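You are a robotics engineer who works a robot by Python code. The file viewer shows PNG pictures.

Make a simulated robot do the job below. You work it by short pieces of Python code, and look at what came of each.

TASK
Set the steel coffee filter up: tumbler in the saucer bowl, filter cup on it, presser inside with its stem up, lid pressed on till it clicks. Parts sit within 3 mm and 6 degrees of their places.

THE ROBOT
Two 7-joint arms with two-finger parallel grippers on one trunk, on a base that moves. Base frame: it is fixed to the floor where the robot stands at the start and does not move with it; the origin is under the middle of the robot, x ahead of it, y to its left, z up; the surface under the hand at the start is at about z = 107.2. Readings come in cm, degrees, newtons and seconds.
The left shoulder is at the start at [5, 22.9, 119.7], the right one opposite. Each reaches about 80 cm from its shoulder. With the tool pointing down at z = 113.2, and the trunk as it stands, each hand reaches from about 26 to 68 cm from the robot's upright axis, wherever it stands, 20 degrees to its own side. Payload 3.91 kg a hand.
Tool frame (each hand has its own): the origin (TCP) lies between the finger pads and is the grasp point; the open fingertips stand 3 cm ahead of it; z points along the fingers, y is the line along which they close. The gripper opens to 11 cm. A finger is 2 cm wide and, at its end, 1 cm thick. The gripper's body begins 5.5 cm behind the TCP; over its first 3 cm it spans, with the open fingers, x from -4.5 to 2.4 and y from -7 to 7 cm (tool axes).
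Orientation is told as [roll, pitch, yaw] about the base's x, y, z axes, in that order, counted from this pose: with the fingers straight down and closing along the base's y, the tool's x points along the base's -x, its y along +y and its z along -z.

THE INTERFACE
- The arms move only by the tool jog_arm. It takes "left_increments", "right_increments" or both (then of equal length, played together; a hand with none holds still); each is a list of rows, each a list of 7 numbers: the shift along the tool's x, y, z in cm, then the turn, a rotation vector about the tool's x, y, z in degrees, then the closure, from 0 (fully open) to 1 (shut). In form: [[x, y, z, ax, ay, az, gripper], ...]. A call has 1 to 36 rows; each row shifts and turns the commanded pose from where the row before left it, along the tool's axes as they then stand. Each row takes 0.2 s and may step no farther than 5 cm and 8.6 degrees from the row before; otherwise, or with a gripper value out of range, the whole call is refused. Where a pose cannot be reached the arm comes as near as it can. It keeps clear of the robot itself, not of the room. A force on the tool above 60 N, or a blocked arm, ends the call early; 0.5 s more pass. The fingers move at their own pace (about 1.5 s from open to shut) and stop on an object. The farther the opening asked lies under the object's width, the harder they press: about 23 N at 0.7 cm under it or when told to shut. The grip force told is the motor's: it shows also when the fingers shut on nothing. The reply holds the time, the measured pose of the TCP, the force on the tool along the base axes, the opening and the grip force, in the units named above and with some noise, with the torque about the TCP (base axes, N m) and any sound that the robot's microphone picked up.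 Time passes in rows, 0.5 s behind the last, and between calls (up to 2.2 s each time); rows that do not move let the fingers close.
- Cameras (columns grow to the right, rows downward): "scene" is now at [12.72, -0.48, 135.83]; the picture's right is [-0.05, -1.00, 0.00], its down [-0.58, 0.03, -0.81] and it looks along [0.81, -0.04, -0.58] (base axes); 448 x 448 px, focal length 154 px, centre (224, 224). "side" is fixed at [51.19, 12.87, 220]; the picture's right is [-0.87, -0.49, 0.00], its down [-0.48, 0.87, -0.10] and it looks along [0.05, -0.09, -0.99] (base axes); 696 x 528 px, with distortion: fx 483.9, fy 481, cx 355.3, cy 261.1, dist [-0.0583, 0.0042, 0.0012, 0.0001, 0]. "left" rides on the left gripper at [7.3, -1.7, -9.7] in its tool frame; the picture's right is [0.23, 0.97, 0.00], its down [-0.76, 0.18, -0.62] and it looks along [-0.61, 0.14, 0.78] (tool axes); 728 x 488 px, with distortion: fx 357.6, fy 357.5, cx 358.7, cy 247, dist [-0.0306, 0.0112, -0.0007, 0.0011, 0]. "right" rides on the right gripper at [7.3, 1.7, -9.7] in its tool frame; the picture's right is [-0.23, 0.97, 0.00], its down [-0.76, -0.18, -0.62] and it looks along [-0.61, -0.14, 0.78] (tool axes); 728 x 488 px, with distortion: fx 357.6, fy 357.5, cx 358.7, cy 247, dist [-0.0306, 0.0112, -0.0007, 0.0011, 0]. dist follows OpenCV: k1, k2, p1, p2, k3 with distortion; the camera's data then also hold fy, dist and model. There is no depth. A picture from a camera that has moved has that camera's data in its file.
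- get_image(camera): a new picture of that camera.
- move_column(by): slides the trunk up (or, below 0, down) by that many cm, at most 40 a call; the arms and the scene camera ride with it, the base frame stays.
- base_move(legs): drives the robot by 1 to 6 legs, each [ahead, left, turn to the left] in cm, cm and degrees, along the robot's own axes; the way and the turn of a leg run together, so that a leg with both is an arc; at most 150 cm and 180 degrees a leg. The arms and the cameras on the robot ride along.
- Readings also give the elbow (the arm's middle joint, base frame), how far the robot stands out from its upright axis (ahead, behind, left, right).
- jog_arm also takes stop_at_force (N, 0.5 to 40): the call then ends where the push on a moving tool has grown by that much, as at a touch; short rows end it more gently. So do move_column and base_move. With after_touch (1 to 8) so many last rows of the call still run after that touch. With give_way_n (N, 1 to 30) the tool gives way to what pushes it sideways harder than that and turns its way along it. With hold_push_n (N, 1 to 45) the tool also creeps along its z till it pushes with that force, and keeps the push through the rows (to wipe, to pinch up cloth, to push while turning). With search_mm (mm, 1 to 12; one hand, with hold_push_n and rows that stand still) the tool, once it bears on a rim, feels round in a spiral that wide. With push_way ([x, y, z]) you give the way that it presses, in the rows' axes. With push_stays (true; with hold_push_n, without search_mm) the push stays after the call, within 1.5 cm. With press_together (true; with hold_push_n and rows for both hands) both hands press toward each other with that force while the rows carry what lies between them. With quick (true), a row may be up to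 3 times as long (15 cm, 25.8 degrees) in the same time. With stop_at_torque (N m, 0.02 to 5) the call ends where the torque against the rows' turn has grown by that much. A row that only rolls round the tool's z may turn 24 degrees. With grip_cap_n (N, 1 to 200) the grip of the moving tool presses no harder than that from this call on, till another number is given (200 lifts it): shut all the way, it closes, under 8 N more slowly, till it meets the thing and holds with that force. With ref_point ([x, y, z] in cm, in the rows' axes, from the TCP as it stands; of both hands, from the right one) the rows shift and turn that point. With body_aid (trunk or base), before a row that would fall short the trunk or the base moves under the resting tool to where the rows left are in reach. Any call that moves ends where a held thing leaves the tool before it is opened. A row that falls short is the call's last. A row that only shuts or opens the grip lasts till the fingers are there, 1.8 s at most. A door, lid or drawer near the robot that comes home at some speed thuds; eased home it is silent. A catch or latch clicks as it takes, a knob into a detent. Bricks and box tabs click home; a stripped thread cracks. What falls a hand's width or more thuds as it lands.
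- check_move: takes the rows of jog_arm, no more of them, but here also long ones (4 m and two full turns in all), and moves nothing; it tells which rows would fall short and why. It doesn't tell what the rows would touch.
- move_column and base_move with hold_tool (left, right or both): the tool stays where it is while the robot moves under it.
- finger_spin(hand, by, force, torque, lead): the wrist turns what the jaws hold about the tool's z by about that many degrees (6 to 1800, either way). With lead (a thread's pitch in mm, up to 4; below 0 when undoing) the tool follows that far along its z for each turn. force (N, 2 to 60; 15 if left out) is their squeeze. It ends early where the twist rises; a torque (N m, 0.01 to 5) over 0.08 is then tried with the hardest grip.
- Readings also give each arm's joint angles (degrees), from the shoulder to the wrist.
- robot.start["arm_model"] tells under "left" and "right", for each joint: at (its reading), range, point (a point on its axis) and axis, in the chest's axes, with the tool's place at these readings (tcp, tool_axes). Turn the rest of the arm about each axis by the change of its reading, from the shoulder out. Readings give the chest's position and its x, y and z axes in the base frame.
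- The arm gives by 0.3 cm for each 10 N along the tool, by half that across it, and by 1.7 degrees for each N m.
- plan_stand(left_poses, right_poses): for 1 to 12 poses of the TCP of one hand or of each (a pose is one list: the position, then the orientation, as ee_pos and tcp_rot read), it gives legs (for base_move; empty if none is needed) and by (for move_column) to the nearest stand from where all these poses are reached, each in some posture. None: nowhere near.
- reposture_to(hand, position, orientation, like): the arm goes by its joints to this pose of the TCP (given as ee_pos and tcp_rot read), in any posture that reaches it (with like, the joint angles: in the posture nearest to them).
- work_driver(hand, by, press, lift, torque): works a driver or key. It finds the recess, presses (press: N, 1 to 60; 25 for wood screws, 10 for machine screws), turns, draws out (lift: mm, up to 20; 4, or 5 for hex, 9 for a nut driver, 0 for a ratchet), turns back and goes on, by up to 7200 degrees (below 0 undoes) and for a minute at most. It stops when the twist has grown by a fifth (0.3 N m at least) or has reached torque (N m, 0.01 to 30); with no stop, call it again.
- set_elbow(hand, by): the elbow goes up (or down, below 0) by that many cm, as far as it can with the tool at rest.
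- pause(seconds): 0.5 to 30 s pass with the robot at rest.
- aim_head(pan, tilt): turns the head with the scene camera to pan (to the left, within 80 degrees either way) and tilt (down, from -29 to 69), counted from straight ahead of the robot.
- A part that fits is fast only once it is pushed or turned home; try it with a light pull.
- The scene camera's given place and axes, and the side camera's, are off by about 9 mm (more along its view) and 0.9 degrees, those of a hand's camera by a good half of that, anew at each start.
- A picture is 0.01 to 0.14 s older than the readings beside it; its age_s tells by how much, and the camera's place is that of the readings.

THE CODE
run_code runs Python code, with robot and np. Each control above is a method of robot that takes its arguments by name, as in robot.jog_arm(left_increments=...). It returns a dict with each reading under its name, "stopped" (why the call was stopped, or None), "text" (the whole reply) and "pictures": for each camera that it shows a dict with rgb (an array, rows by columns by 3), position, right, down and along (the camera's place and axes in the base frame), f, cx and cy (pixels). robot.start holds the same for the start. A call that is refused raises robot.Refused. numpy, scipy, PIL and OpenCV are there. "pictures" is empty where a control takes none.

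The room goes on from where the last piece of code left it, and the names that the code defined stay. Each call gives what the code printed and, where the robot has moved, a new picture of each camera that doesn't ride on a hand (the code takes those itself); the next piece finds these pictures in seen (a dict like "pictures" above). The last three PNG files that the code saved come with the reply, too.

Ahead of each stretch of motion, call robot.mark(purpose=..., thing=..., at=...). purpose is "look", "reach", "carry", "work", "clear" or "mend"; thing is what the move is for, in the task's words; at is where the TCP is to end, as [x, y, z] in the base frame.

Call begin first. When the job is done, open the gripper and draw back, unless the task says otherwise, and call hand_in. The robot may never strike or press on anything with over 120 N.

Request:
begin()

```text
The code runs in /workdir/runs/start0.
time: 0.0
left_ee_pos: [39.67, 12.69, 129.69]
left_tcp_rot: [0.0, 0.0, 0.0]
left_force: [0.1, 0.5, 0.6]
left_moment: [-0.03, -0.01, 0.01]
left_finger_gap: 11.01
left_grasp_force: 0.0
left_joint angles: [122.7, 30.2, -79.8, 88.9, -59.5, 115.2, -111.8]
left_elbow: [28.52, 36.88, 135.21]
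right_ee_pos: [38.94, -15.05, 129.78]
right_tcp_rot: [-0.1, 0.0, -0.1]
right_force: [-0.5, 0.0, -0.5]
right_moment: [-0.01, 0.01, 0.03]
right_finger_gap: 11.04
right_grasp_force: 0.1
right_joint angles: [126.5, 34.8, -84.4, 91.9, 123.2, -113.6, 65.8]
right_elbow: [26.23, -38.81, 135.88]
trunk travel left (down, up): [-41.7, 8.6]
robot x, y, heading: [0.05, 0.05, 0.0]
stands out: [44.2, 29.5, 43.4, 45.4]
chest position: [0.01, 0.11, 119.76]
chest axes: [[1.0, 0.0, 0.0], [0.0, 1.0, 0.0], [0.0, 0.0, 1.0]]
head pan, tilt: [-2.8, 35.7]
at 0 s; pictures: scene, side
```

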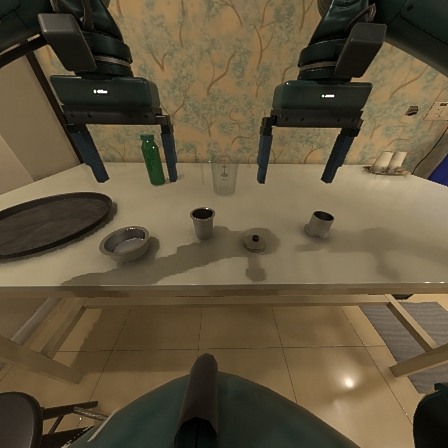

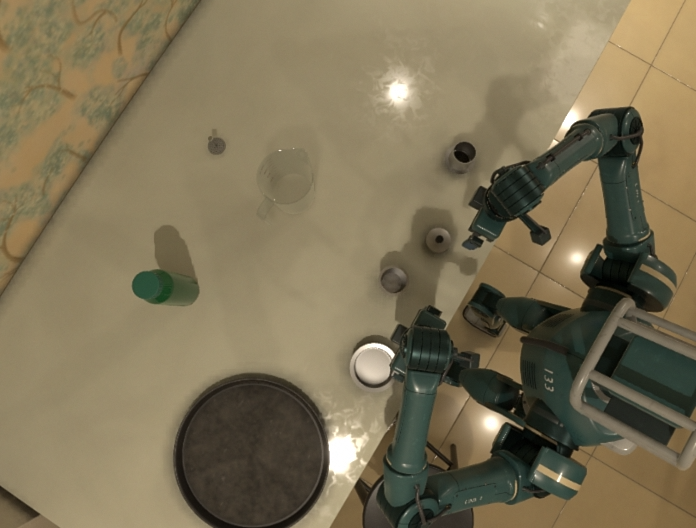

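```python
import numpy as np, cv2
from PIL import Image
print(robot.start.keys())
print(robot.start['arm_model'])
P={}
for c in ['scene','side','left','right']:
    r=robot.get_image(camera=c)
    P[c]=r['pictures'][c]
    print(c,{k:v for k,v in P[c].items() if k!='rgb'})
def save(img,name,box=None,s=1):
    im=Image.fromarray(img)
    if box: im=im.crop(box)
    im=im.resize((int(im.width*s),int(im.height*s)),Image.BICUBIC)
    im.save(name)
save(P['scene']['rgb'],'a.png',(80,130,360,300),5)
save(P['left']['rgb'],'b.png',s=1.5)
save(P['right']['rgb'],'c.png',s=1.5)
```

```text
dict_keys(['stopped', 'text', 'time', 'left_ee_pos', 'left_tcp_rot', 'left_force', 'left_moment', 'left_finger_gap', 'left_grasp_force', 'left_joint angles', 'left_elbow', 'right_ee_pos', 'right_tcp_rot', 'right_force', 'right_moment', 'right_finger_gap', 'right_grasp_force', 'right_joint angles', 'right_elbow', 'trunk travel left (down, up)', 'robot x, y, heading', 'stands out', 'chest position', 'chest axes', 'head pan, tilt', 'pictures', 'arm_model'])
{'left': {'at': [122.71, 30.23, -79.83, 88.87, -59.55, 115.16, -111.76], 'range': [[-66.0, 170.0], [-23.0, 147.0], [-147.0, 147.0], [2.0, 144.0], [-164.0, 164.0], [-115.0, 115.0], [-172.0, 172.0]], 'point': [[5.0, 16.46, 0.0], [5.0, 22.9, 0.0], [11.76, 27.58, 4.34], [28.18, 36.81, 15.31], [32.85, 29.78, 20.31], [39.7, 12.64, 28.99], [39.7, 12.64, 23.49]], 'axis': [[0.0, -1.0, 0.0], [-0.5404, 0.0, 0.8414], [-0.727, -0.5035, -0.4669], [0.6067, -0.1526, -0.7802], [-0.3359, 0.8403, -0.4256], [0.9286, 0.3711, -0.0002], [0.0, 0.0005, 1.0]], 'slides': [False, False, False, False, False, False, False], 'tcp': [39.7, 12.63, 9.99], 'tool_axes': [[-1.0, -0.0005, 0.0], [-0.0005, 1.0, -0.0005], [0.0, -0.0005, -1.0]]}, 'right': {'at': [126.5, 34.76, -84.35, 91.9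, 123.23, -113.59, 65.81], 'range': [[-66.0, 170.0], [-23.0, 147.0], [-147.0, 147.0], [2.0, 144.0], [-164.0, 164.0], [-115.0, 115.0], [-172.0, 172.0]], 'point': [[5.0, -16.46, 0.0], [5.0, -22.9, 0.0], [11.14, -28.2, 4.54], [26.27, -38.94, 15.98], [31.22, -32.0, 20.83], [38.88, -14.95, 28.99], [38.88, -14.95, 23.49]], 'axis': [[0.0, -1.0, 0.0], [0.5948, 0.0, -0.8039], [0.6604, -0.5702, 0.4886], [-0.637, -0.0808, 0.7666], [0.3755, 0.836, 0.4002], [0.9122, -0.4097, -0.0001], [-0.0001, 0.0, -1.0]], 'slides': [False, False, False, False, False, False, False], 'tcp': [38.88, -14.95, 9.99], 'tool_axes': [[-1.0, 0.0, 0.0001], [0.0, 1.0, 0.0], [-0.0001, 0.0, -1.0]]}}
scene {'position': array([ 12.72,  -0.48, 135.83]), 'right': array([-0.0489, -0.9988,  0.    ]), 'down': array([-0.5834,  0.0286, -0.8117]), 'along': array([ 0.8107, -0.0397, -0.5841]), 'f': 154.5, 'cx': 224.0, 'cy': 224.0, 'age_s': 0.046}
side {'position': array([ 51.19,  12.87, 220.  ]), 'right': array([-0.8743, -0.4853,  0.    ]), 'down': array([-0.4829,  0.87  , -0.0999]), 'along': array([ 0.0485, -0.0873, -0.995 ]), 'f': 483.9, 'cx': 355.3, 'cy': 261.1, 'fy': 481.0, 'dist': array([-0.0583,  0.0042,  0.0012,  0.0001,  0.    ]), 'model': 'radial', 'age_s': 0.02}
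left {'position': array([ 32.41,  11.05, 139.38]), 'right': array([-0.2277,  0.9737, -0.0021]), 'down': array([0.7611, 0.1793, 0.6233]), 'along': array([ 0.6074,  0.1403, -0.7819]), 'f': 357.6, 'cx': 358.7, 'cy': 247.0, 'fy': 357.5, 'dist': array([-0.0306,  0.0112, -0.0007,  0.0011,  0.    ]), 'model': 'radial', 'age_s': 0.017}
right {'position': array([ 31.58, -13.35, 139.5 ]), 'right': array([ 2.270e-01,  9.738e-01, -2.000e-04]), 'down': array([ 0.7607, -0.1773,  0.6243]), 'along': array([ 0.6079, -0.1419, -0.7812]), 'f': 357.6, 'cx': 358.7, 'cy': 247.0, 'fy': 357.5, 'dist': array([-0.0306,  0.0112, -0.0007,  0.0011,  0.    ]), 'model': 'radial', 'age_s': 0.047}
at 0 s; pictures: a.png, b.png, c.png
```

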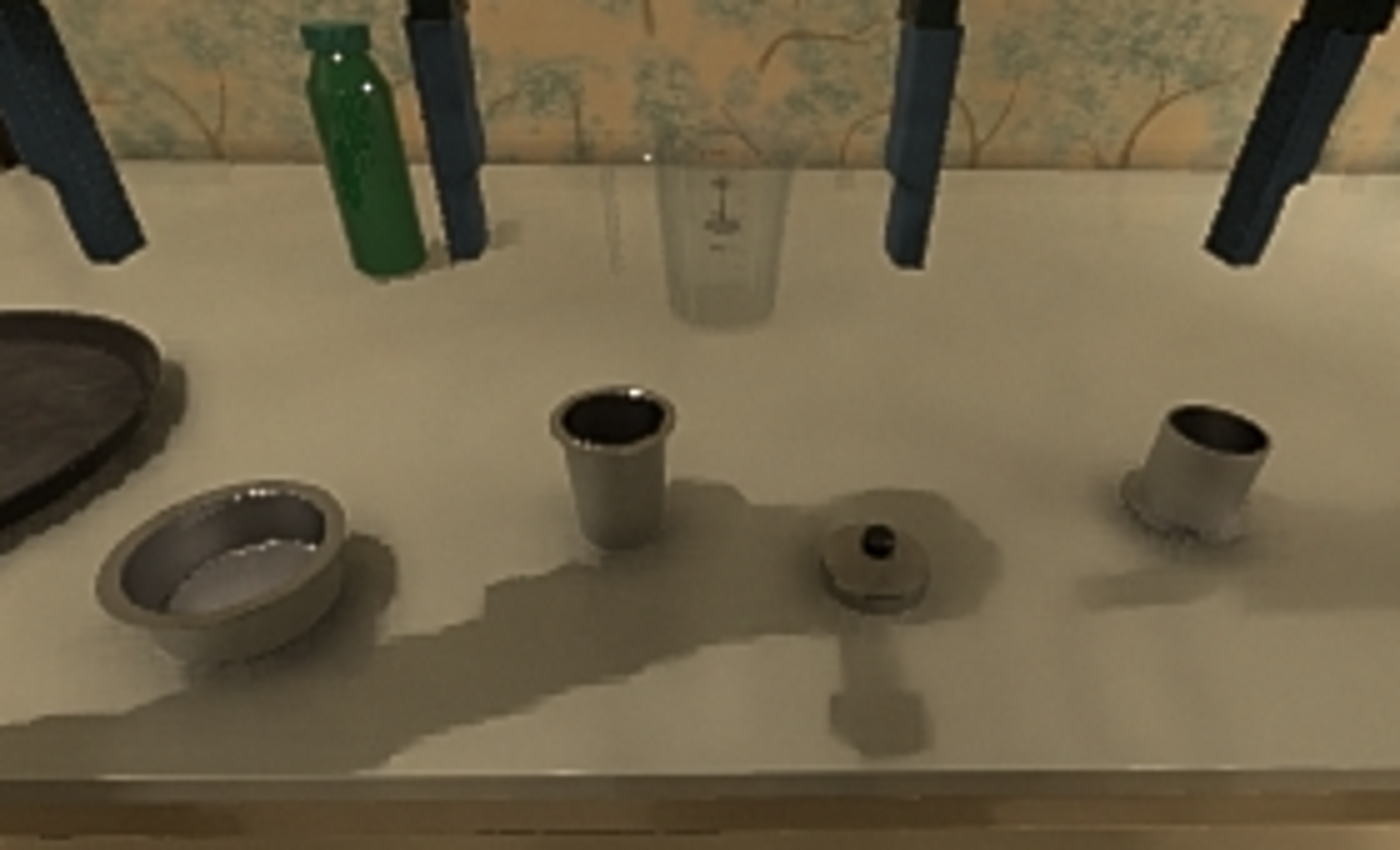

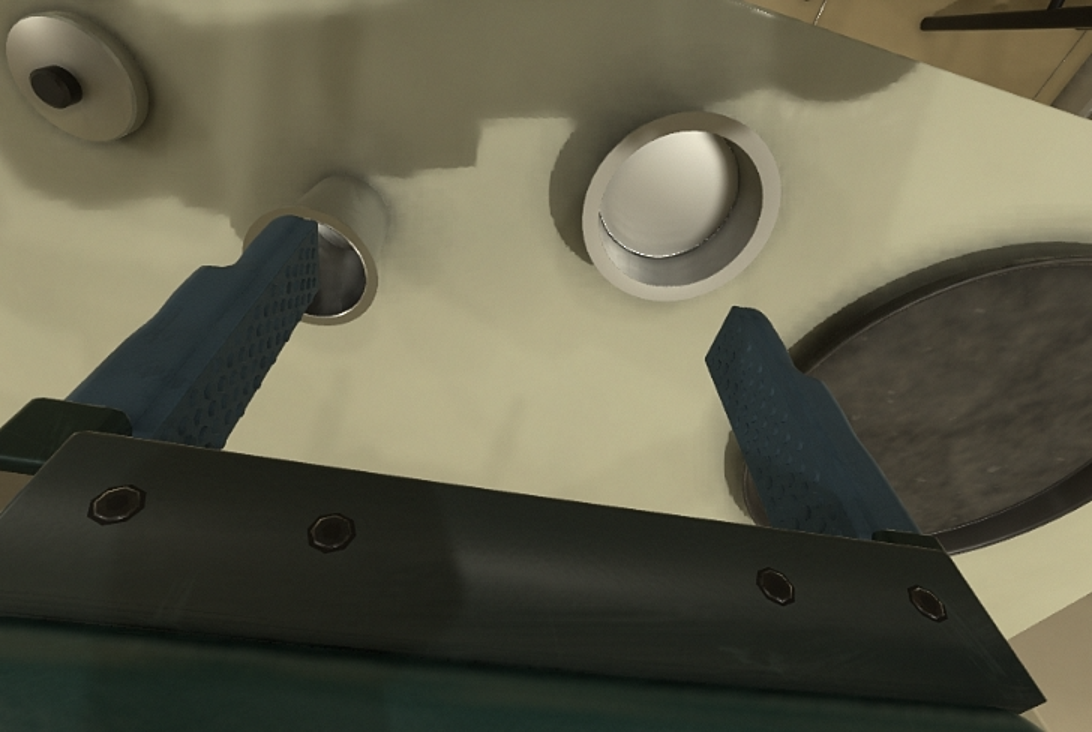

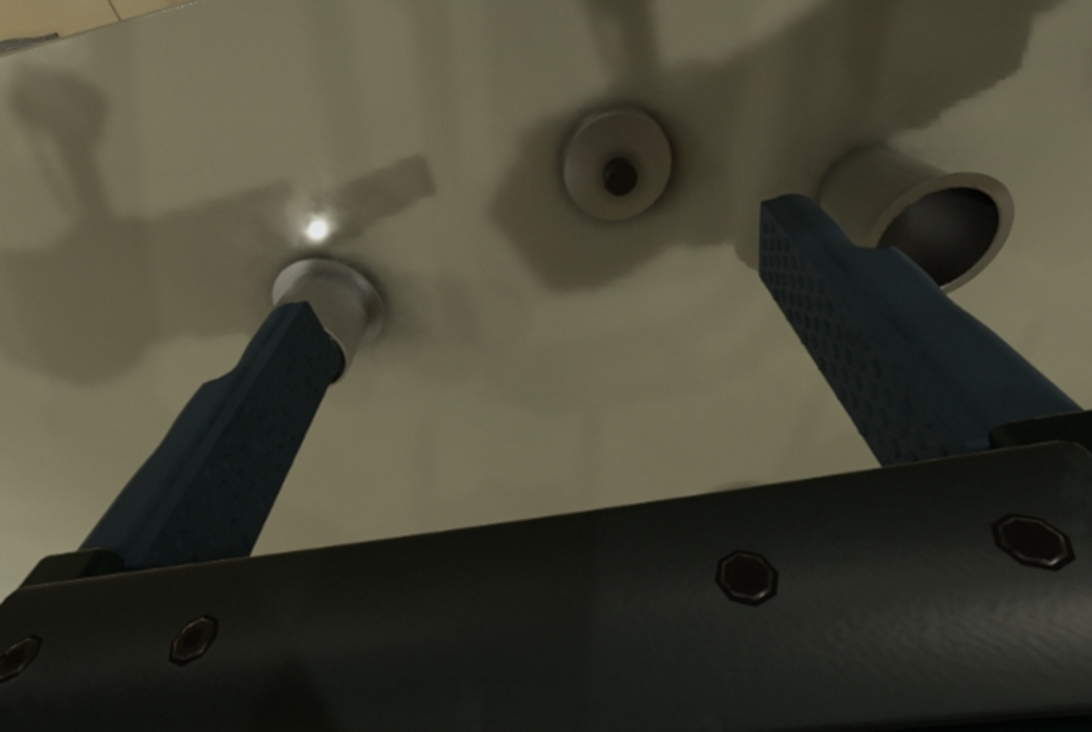

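```python
save(P['side']['rgb'],'a.png',(330,120,500,400),5)
save(P['side']['rgb'],'b.png',(180,110,340,240),7)
save(P['scene']['rgb'],'c.png',(195,145,255,205),14)
def ray(p,u,v):
    fy=p.get('fy',p['f'])
    K=np.array([[p['f'],0,p['cx']],[0,fy,p['cy']],[0,0,1]])
    d=np.array(p.get('dist',np.zeros(5)),float)
    xy=cv2.undistortPoints(np.array([[[u,v]]],float),K,d)[0,0]
    r=xy[0]*p['right']+xy[1]*p['down']+p['along']
    return np.array(p['position'],float), r/np.linalg.norm(r)
def onz(p,u,v,z):
    o,r=ray(p,u,v); return o+r*(z-o[2])/r[2]
def proj(p,X):
    X=np.atleast_2d(X)-p['position']
    c=np.stack([X@p['right'],X@p['down'],X@p['along']],1)
    x=c[:,0]/c[:,2]; y=c[:,1]/c[:,2]
    k1,k2,p1,p2,k3=p.get('dist',np.zeros(5))
    r2=x*x+y*y; g=1+k1*r2+k2*r2**2+k3*r2**3
    xd=x*g+2*p1*x*y+p2*(r2+2*x*x); yd=y*g+p1*(r2+2*y*y)+2*p2*x*y
    return np.stack([p['f']*xd+p['cx'],p.get('fy',p['f'])*yd+p['cy']],1)
def tri(*obs):
    A=np.zeros((3,3));b=np.zeros(3)
    for p,u,v in obs:
        o,r=ray(p,u,v); M=np.eye(3)-np.outer(r,r);A+=M;b+=M@o
    X=np.linalg.solve(A,b)
    return X,[np.round(proj(p,X)[0]-[u,v],1) for p,u,v in obs]
print('lid knob',tri((P['left'],54/1.5,87/1.5),(P['right'],620/1.5,178/1.5),(P['scene'],80+878/5,130+537/5),(P['side'],440,239)))
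for n,u,v,z in [('bowl',374,364,110.5),('tumbler',393,279,115),('lid',439,239,109),('cup',463,153,113),('presser',217,146,107.5),('jug',286,178,113),('bottle',182,290,107.2)]:
    print(n,onz(P['side'],u,v,z))
print(onz(P['scene'],80+722/5,130+226/5,107.4))
```

```text
lid knob (array([ 42.40241962, -10.73890068, 110.27586142]), [array([ 5. , -7.3]), array([ 6.8, -0.2]), array([ 2.9, -1.1]), array([-1.3, -1. ])])
bowl [ 41.61604084  21.530755   110.5       ]
tumbler [ 47.23591627   3.11959105 115.        ]
lid [ 42.13757915 -10.83287711 109.        ]
cup [ 47.00346294 -30.36186514 113.        ]
presser [ 99.54194078  -5.38559468 107.5       ]
jug [ 79.4134237   -5.56360303 113.        ]
bottle [ 88.92584853  28.68899876 107.2       ]
[ 99.02408635  -4.93202686 107.4       ]
at 0 s; pictures: a.png, b.png, c.png
```

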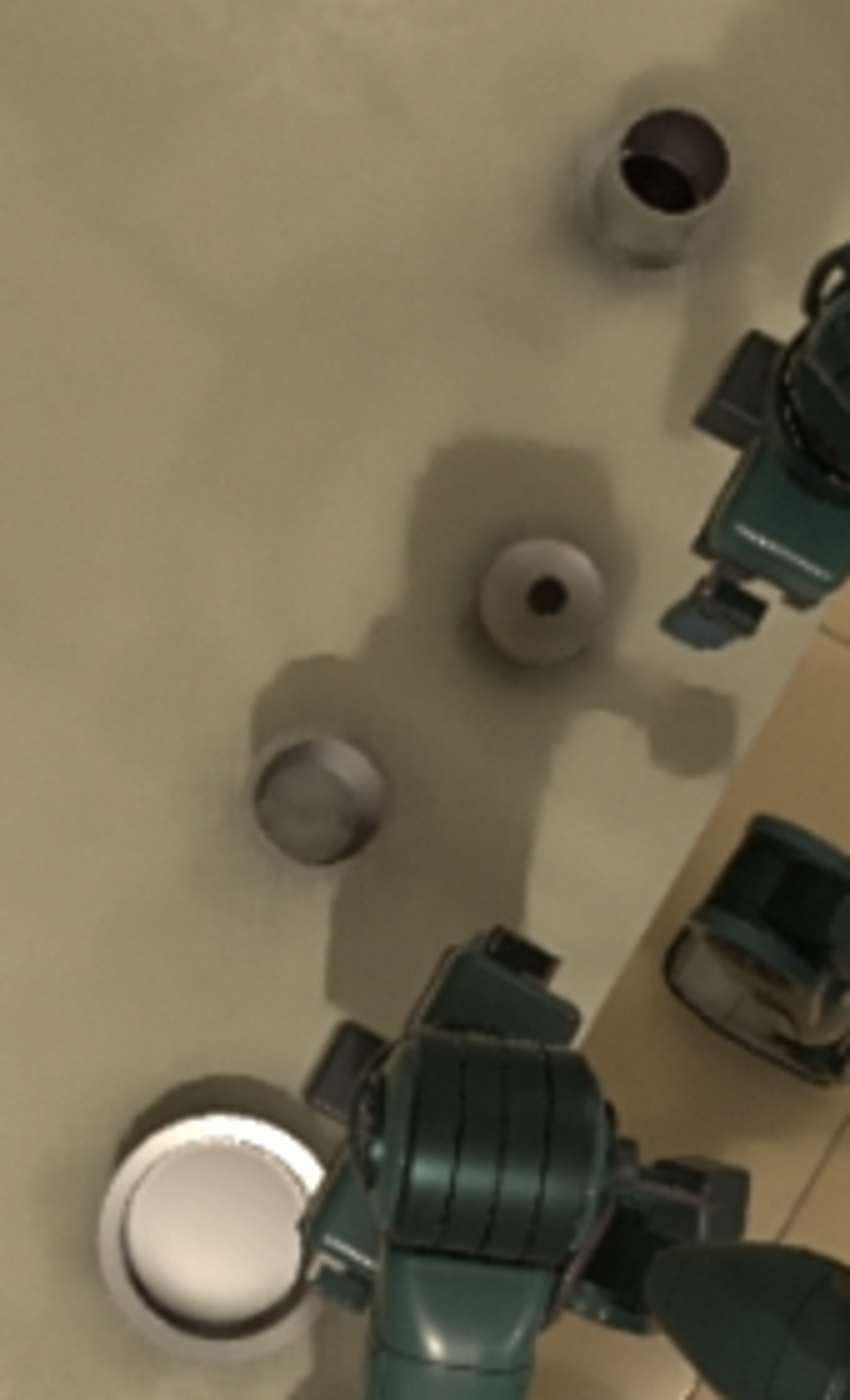

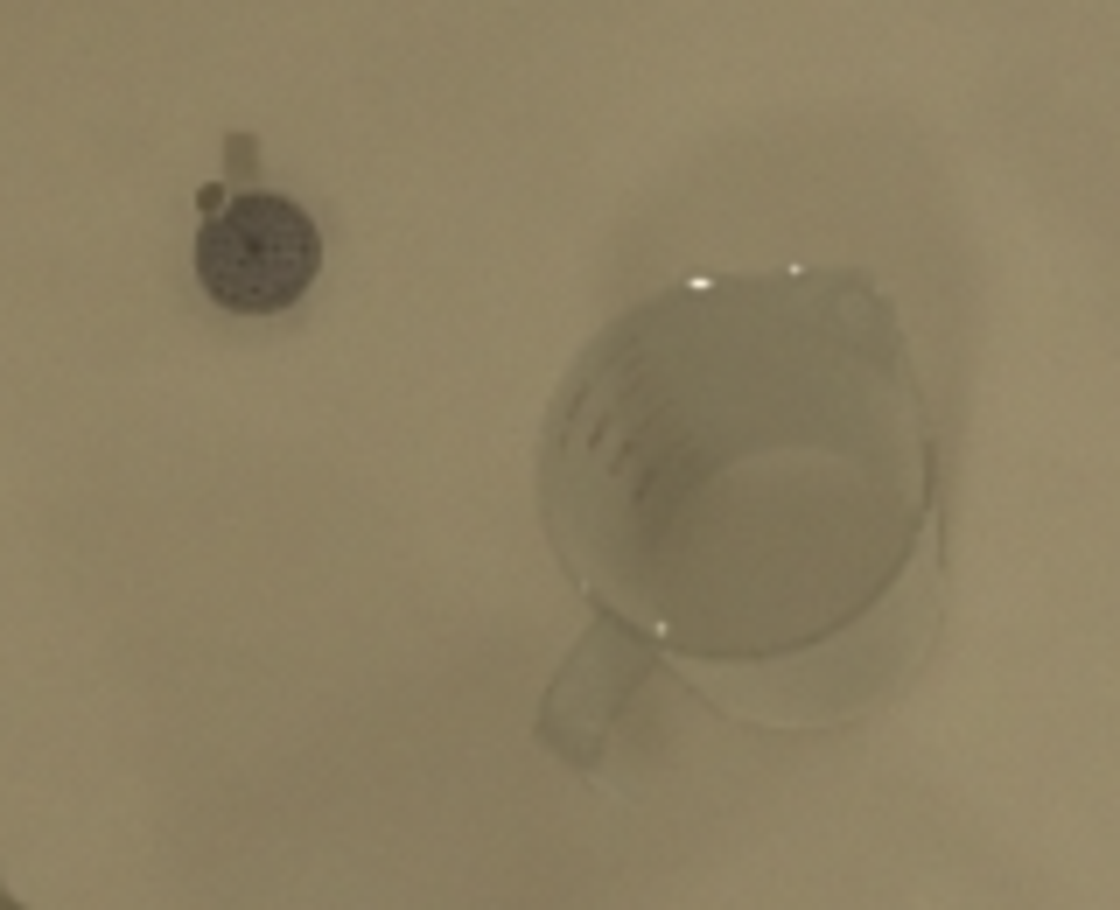

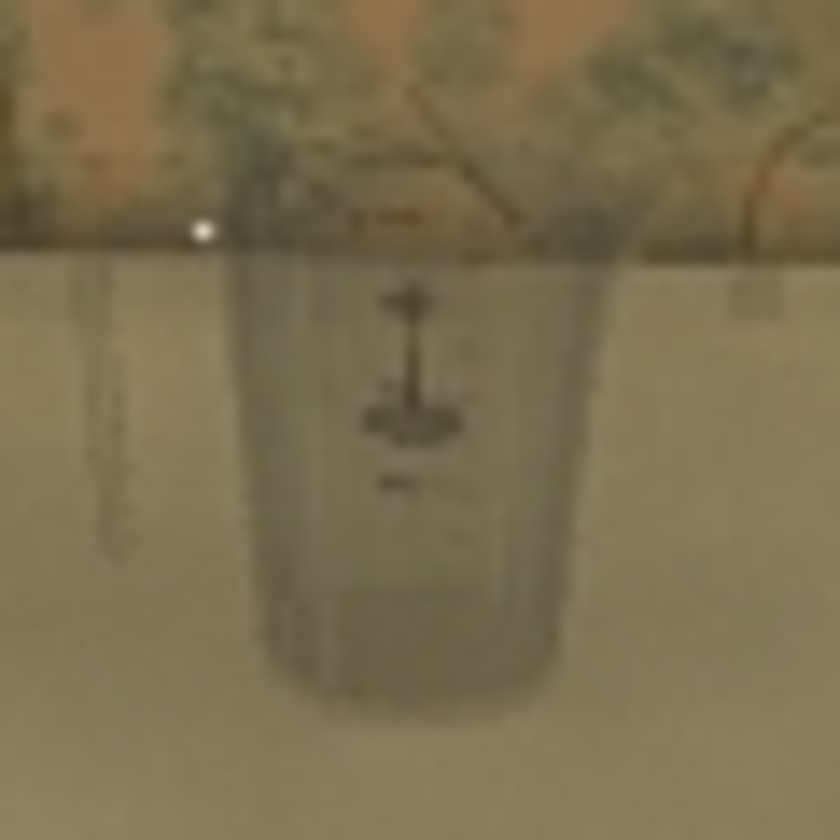

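```python
for u,v in [(630,0),(560,116),(490,245),(400,410),(340,520)]:
    print('edge',onz(P['side'],u,v,107.2))
for u,v in [(0,286),(224,285),(447,282)]:
    print('edge scene',onz(P['scene'],u,v,107.2))
for u,v in [(200,0),(0,295)]:
    print('back',onz(P['side'],u,v,107.2))
print('presser top',tri((P['side'],180+210/7,110+197/7),(P['scene'],195+410/14,145+295/14)))
print('presser base',tri((P['side'],180+258/7,110+252/7),(P['scene'],195+412/14,145+422/14)))
print('jug base',onz(P['side'],180+805/7,110+587/7,107.4),onz(P['scene'],195+412/14,145+660/14,107.4))
for z in (118,120,122,124): print(z,onz(P['side'],180+733/7,110+467/7,z), onz(P['side'],180+570/7,110+750/7,z))
for pose in ([99.3,-5.2,113,0,0,0],[99.3,-5.2,113,0,-30,0],[99.3,-5.2,113,0,-45,0],[99.3,-5.2,113,0,-60,0],[99.3,-5.2,113,0,-45,25],[99.3,-5.2,113,0,-45,-25]):
    for h in ('left_poses','right_poses'):
        r=robot.plan_stand(**{h:[pose]}); print(pose,h,r['text'])
save(P['scene']['rgb'],'a.png',s=3)
save(P['side']['rgb'],'b.png',(380,80,696,528),3)
```

```text
edge [ 27.80678226 -91.15627763 107.2       ]
edge [ 30.22005154 -53.01199167 107.2       ]
edge [ 30.7474263  -15.83559666 107.2       ]
edge [ 31.08158098  28.07254196 107.2       ]
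edge [ 31.06062539  56.26428027 107.2       ]
edge scene [ 33.09456555  44.19977488 107.2       ]
edge scene [ 31.08850868  -1.37912038 107.2       ]
edge scene [ 29.50562975 -47.84998587 107.2       ]
back [123.89988778 -36.6518309  107.2       ]
back [127.4099017   51.55963895 107.2       ]
presser top (array([ 99.94635952,  -5.18876367, 112.16989315]), [array([-0.6,  1.1]), array([ 0.5, -0.1])])
presser base (array([ 99.66214117,  -5.19195759, 107.25648199]), [array([-0.4,  0.8]), array([ 0.4, -0.1])])
jug base [ 77.06254242  -4.19026771 107.4       ] [ 76.22447054  -3.77971716 107.4       ]
118 [ 78.48291713  -4.81666323 118.        ] [ 78.39086023   5.3515298  118.        ]
120 [ 77.94776189  -4.46986591 120.        ] [ 77.85751003   5.49895078 120.        ]
122 [ 77.41260665  -4.12306859 122.        ] [ 77.32415983   5.64637177 122.        ]
124 [ 76.87745141  -3.77627127 124.        ] [ 76.79080963   5.79379275 124.        ]
[99.3, -5.2, 113, 0, 0, 0] left_poses legs: None
by: None
[99.3, -5.2, 113, 0, 0, 0] right_poses legs: None
by: None
[99.3, -5.2, 113, 0, -30, 0] left_poses legs: None
by: None
[99.3, -5.2, 113, 0, -30, 0] right_poses legs: None
by: None
[99.3, -5.2, 113, 0, -45, 0] left_poses legs: [[7.5, -7.5, 0.0], [0.0, 0.0, -60.0]]
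by: 0.0
[99.3, -5.2, 113, 0, -45, 0] right_poses legs: [[7.5, 0.0, 0.0], [0.0, 0.0, 60.0]]
by: 0.0
[99.3, -5.2, 113, 0, -60, 0] left_poses legs: [[7.5, -7.5, 0.0], [0.0, 0.0, -60.0]]
by: 0.0
[99.3, -5.2, 113, 0, -60, 0] right_poses legs: [[7.5, 0.0, 0.0], [0.0, 0.0, 60.0]]
by: 0.0
[99.3, -5.2, 113, 0, -45, 25] left_poses legs: [[7.5, -15.0, 0.0], [0.0, 0.0, -60.0]]
by: 0.0
[99.3, -5.2, 113, 0, -45, 25] right_poses legs: [[7.5, 0.0, 0.0], [0.0, 0.0, 60.0]]
by: 0.0
[99.3, -5.2, 113, 0, -45, -25] left_poses legs: [[7.5, -7.5, 0.0], [0.0, 0.0, -60.0]]
by: 0.0
[99.3, -5.2, 113, 0, -45, -25] right_poses legs: [[7.5, 0.0, 0.0], [0.0, 0.0, 90.0]]
by: 0.0
at 0 s; pictures: scene, side, a.png, b.png
```

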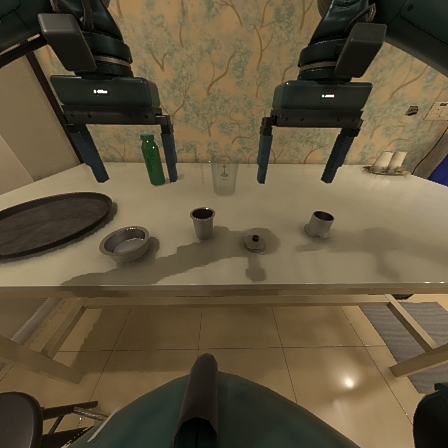

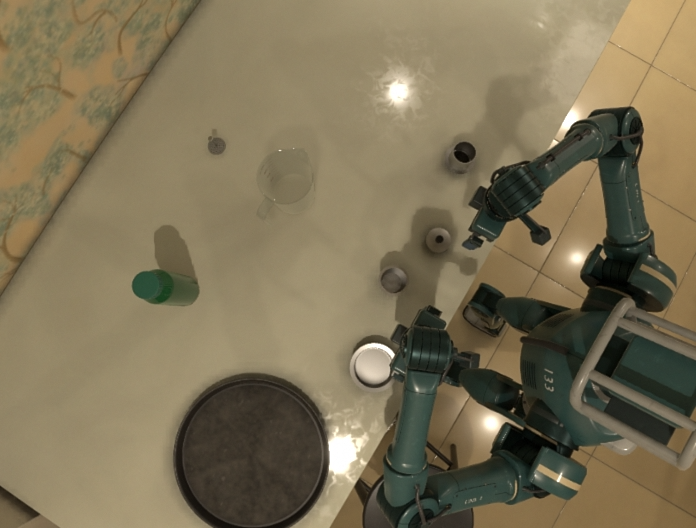

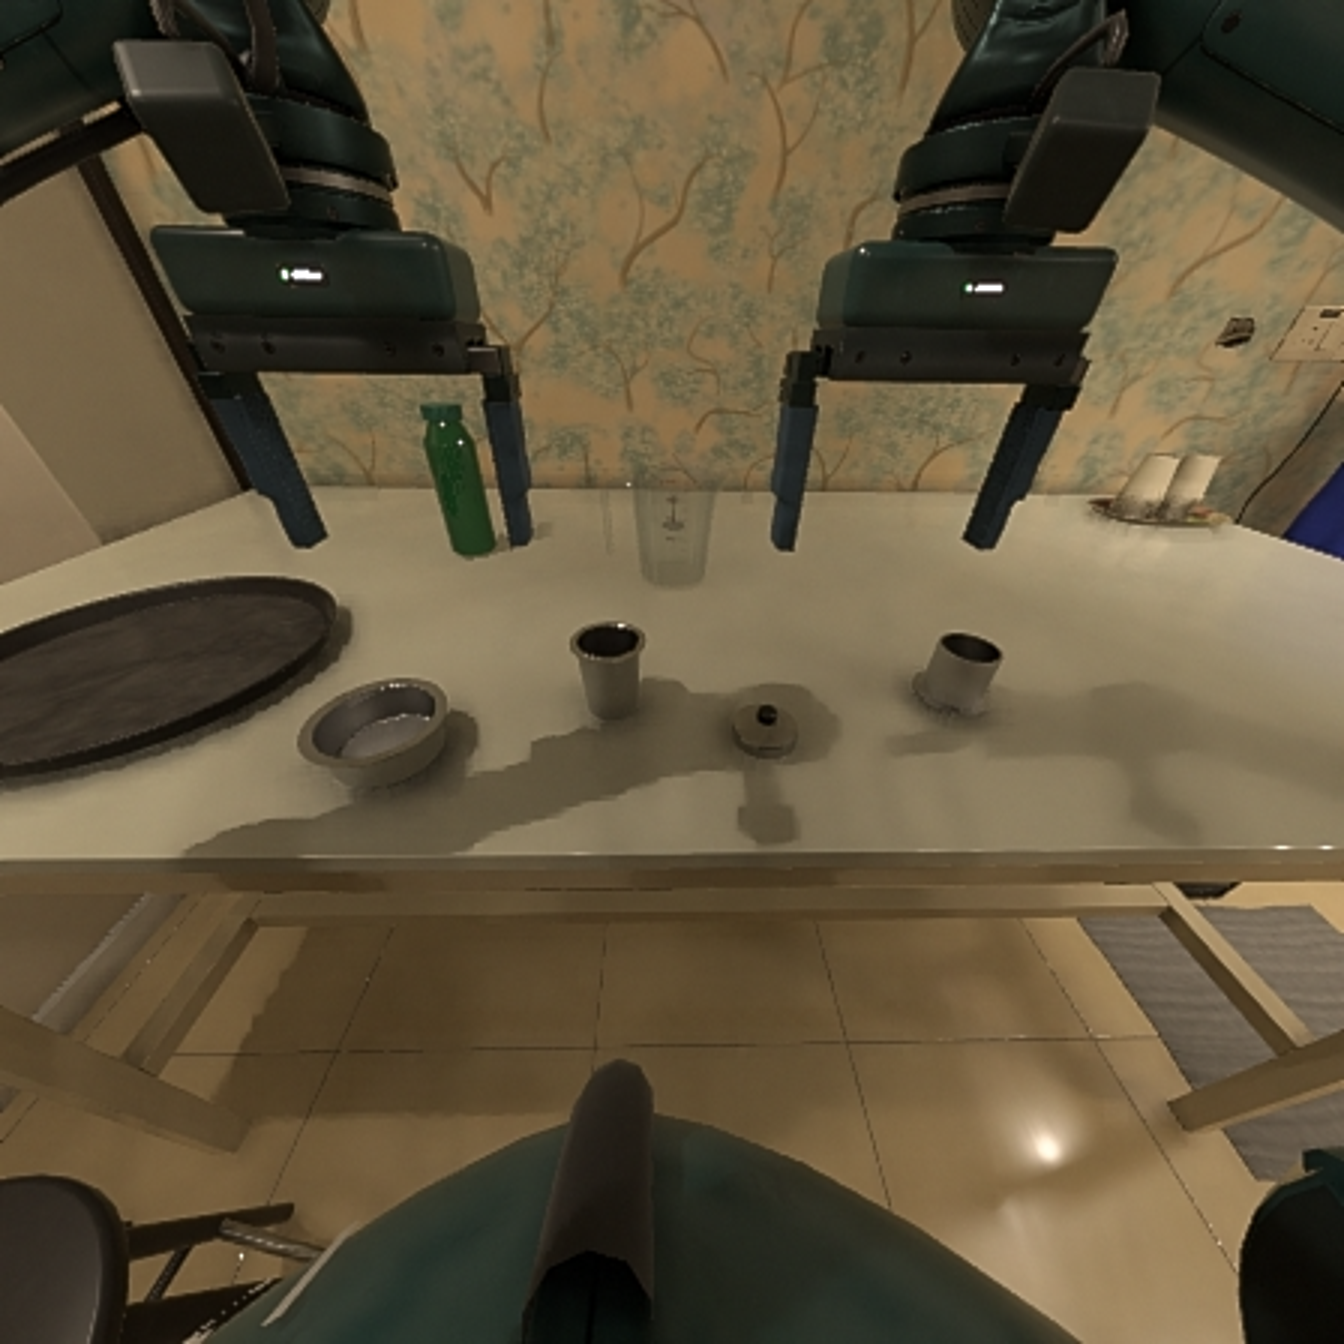

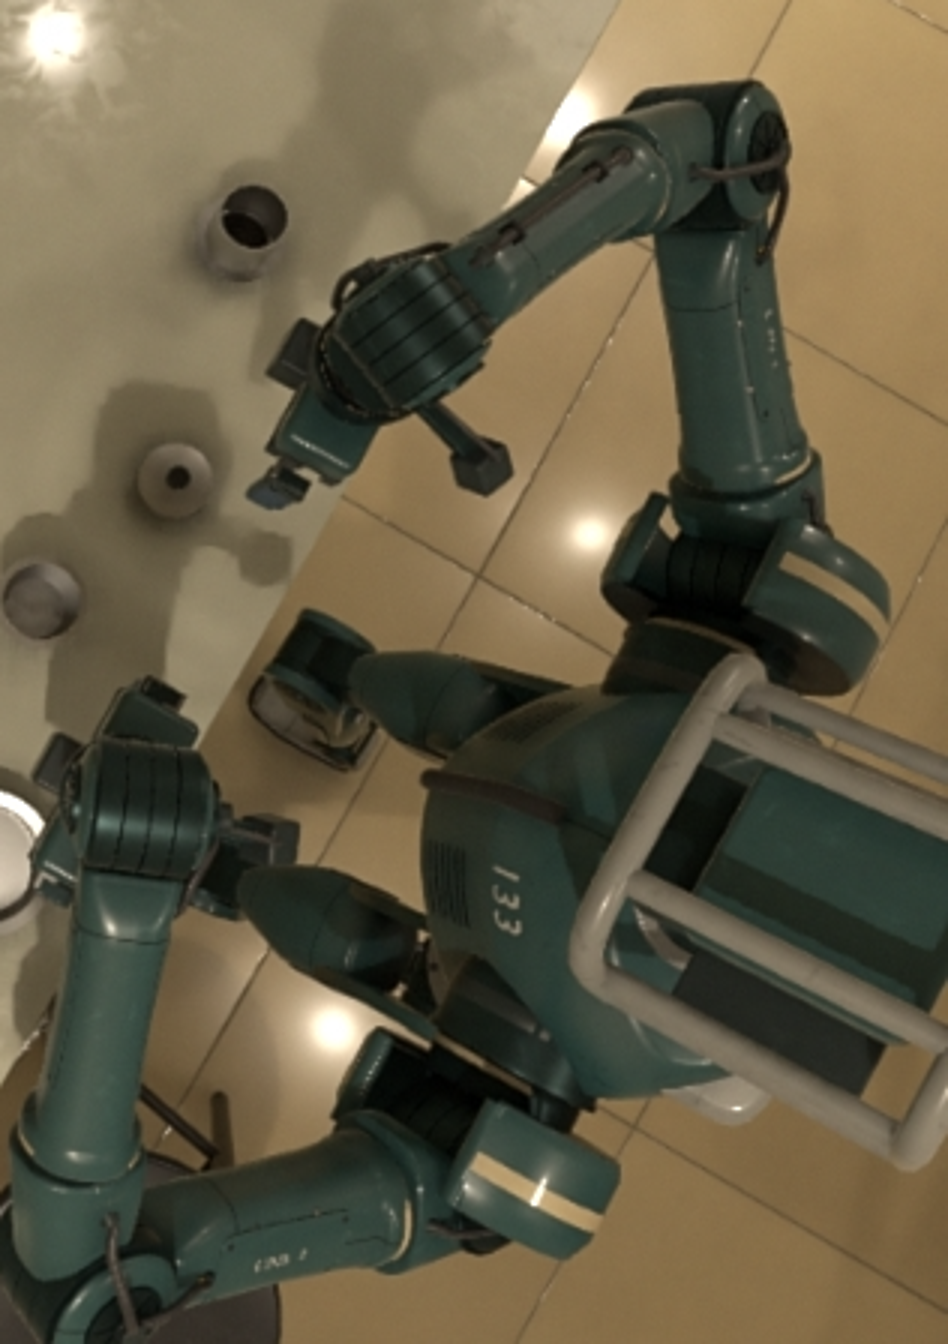

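```python
from scipy.spatial.transform import Rotation as Rot
from scipy.optimize import least_squares
from scipy.ndimage import map_coordinates, gaussian_filter1d
R0=np.diag([-1.,1,-1])
def rpy2R(rpy): return Rot.from_euler('xyz',rpy,degrees=True).as_matrix()@R0
def R2rpy(R): return Rot.from_matrix(R@R0.T).as_euler('xyz',degrees=True)
def snap(c,n=6):
    rs=[robot.get_image(camera=c) for _ in range(n)]
    ps=[r['pictures'][c] for r in rs]
    p=dict(ps[0]); p['cam']=c
    p['img']=np.mean([q['rgb'].astype(float) for q in ps],0); p['rgb']=np.clip(p['img']+.5,0,255).astype(np.uint8)
    p['position']=np.mean([q['position'] for q in ps],0)
    M=np.mean([np.stack([q['right'],q['down'],q['along']],1) for q in ps],0)
    U,_,Vt=np.linalg.svd(M); M=U@Vt
    p['right'],p['down'],p['along']=M.T
    p['spread']=np.std([q['position'] for q in ps],0)
    p['reply']={k:v for k,v in rs[-1].items() if k!='pictures'}
    return p
V={}
for c in ['scene','side','left','right']:
    V[c+'0']=snap(c); print(V[c+'0']['spread'],V[c+'0']['position'])
print(V['left0']['reply'])
def enh(img,g=0.7):
    x=img.astype(float); lo,hi=np.percentile(x,0.3),np.percentile(x,99.7)
    return (np.clip((x-lo)/(hi-lo),0,1)**g*255).astype(np.uint8)
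def crop(p,box,s,g=0.8):
    x0,y0,x1,y1=box
    return cv2.resize(enh(p['img'][y0:y1,x0:x1],g),None,fx=s,fy=s,interpolation=cv2.INTER_CUBIC)
Image.fromarray(crop(V['left0'],(0,0,280,230),5)).save('a.png')
Image.fromarray(crop(V['left0'],(360,60,540,215),7)).save('b.png')
Image.fromarray(crop(V['right0'],(160,50,700,270),3)).save('c.png')
```

```text
[0. 0. 0.] [ 12.72  -0.48 135.83]
[0. 0. 0.] [ 51.19  12.87 220.  ]
[0.00000000e+00 1.77635684e-15 0.00000000e+00] [ 32.41  11.05 139.38]
[3.55271368e-15 0.00000000e+00 0.00000000e+00] [ 31.58 -13.35 139.5 ]
{'stopped': None, 'text': 'taken', 'taken': ''}
at 0 s; pictures: a.png, b.png, c.png
```

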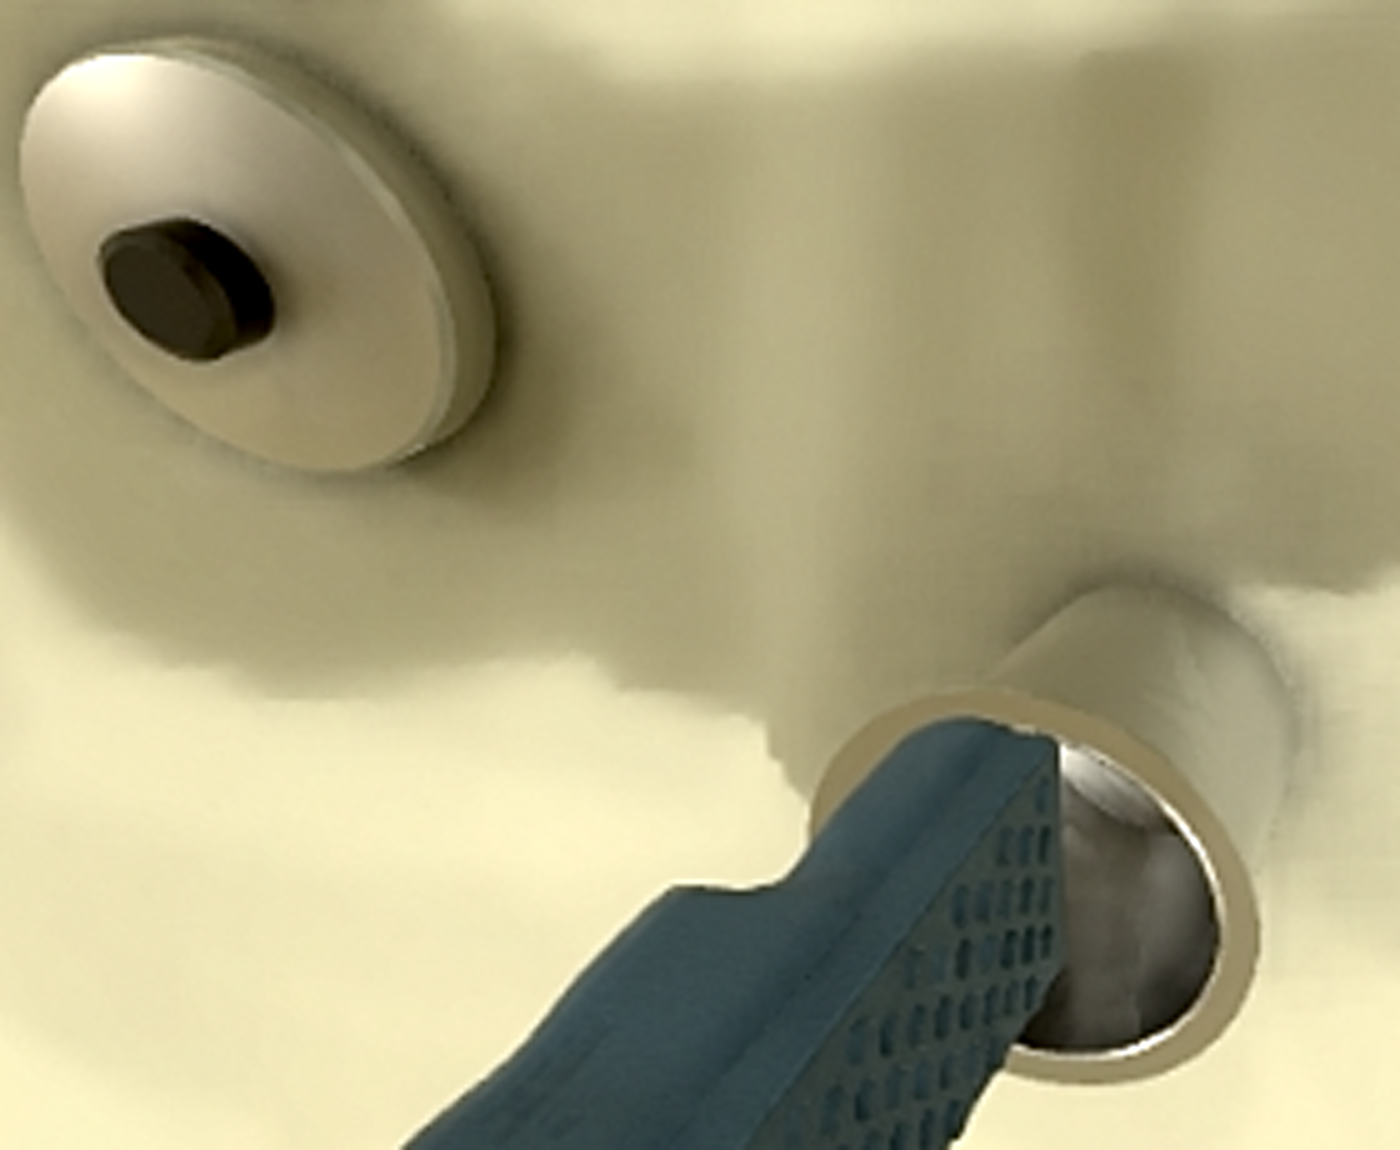

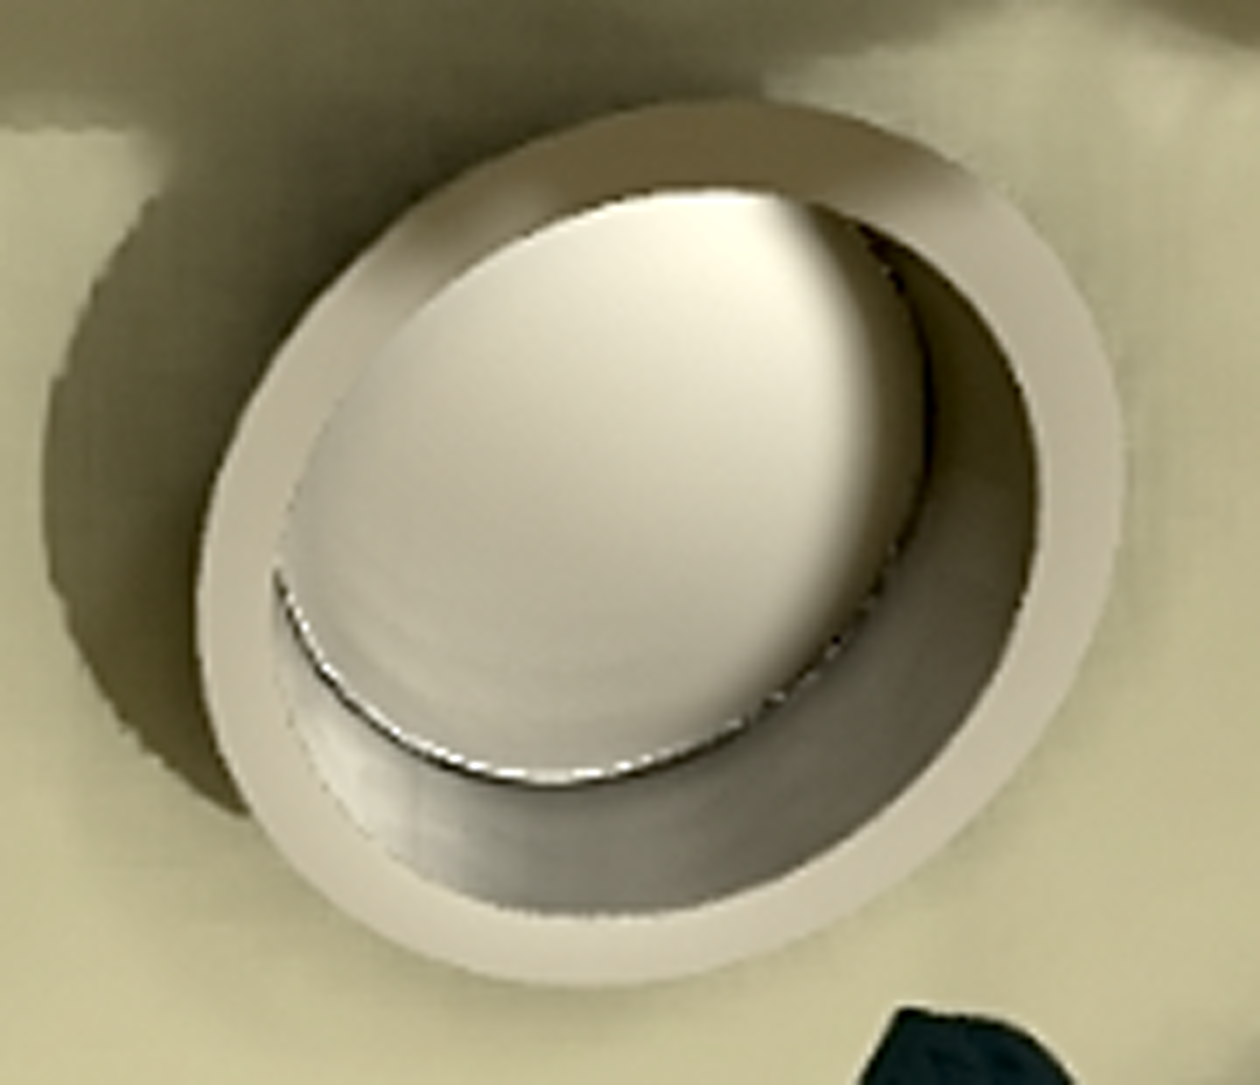

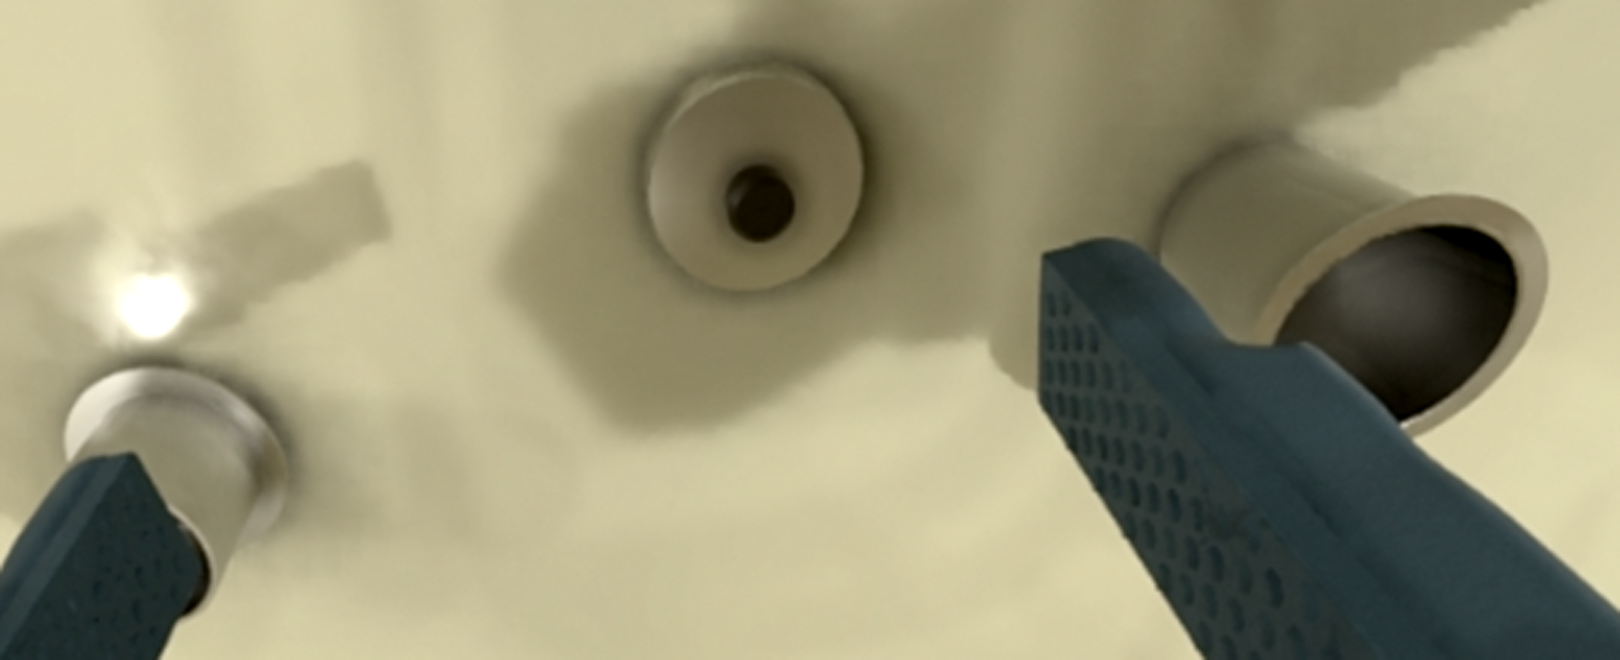

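```python
Image.fromarray(crop(V['scene0'],(180,195,345,265),10)).save('a.png')
Image.fromarray(crop(V['side0'],(370,130,490,300),8)).save('b.png')
A=crop(V['left0'],(120,130,240,310),4,0.5);B=crop(V['left0'],(460,190,580,370),4,0.5)
C=crop(V['right0'],(110,190,230,370),4,0.5);D=crop(V['right0'],(495,120,615,300),4,0.5)
Image.fromarray(np.hstack([A,B,C,D])).save('c.png')
```

```text
at 0 s; pictures: a.png, b.png, c.png
```

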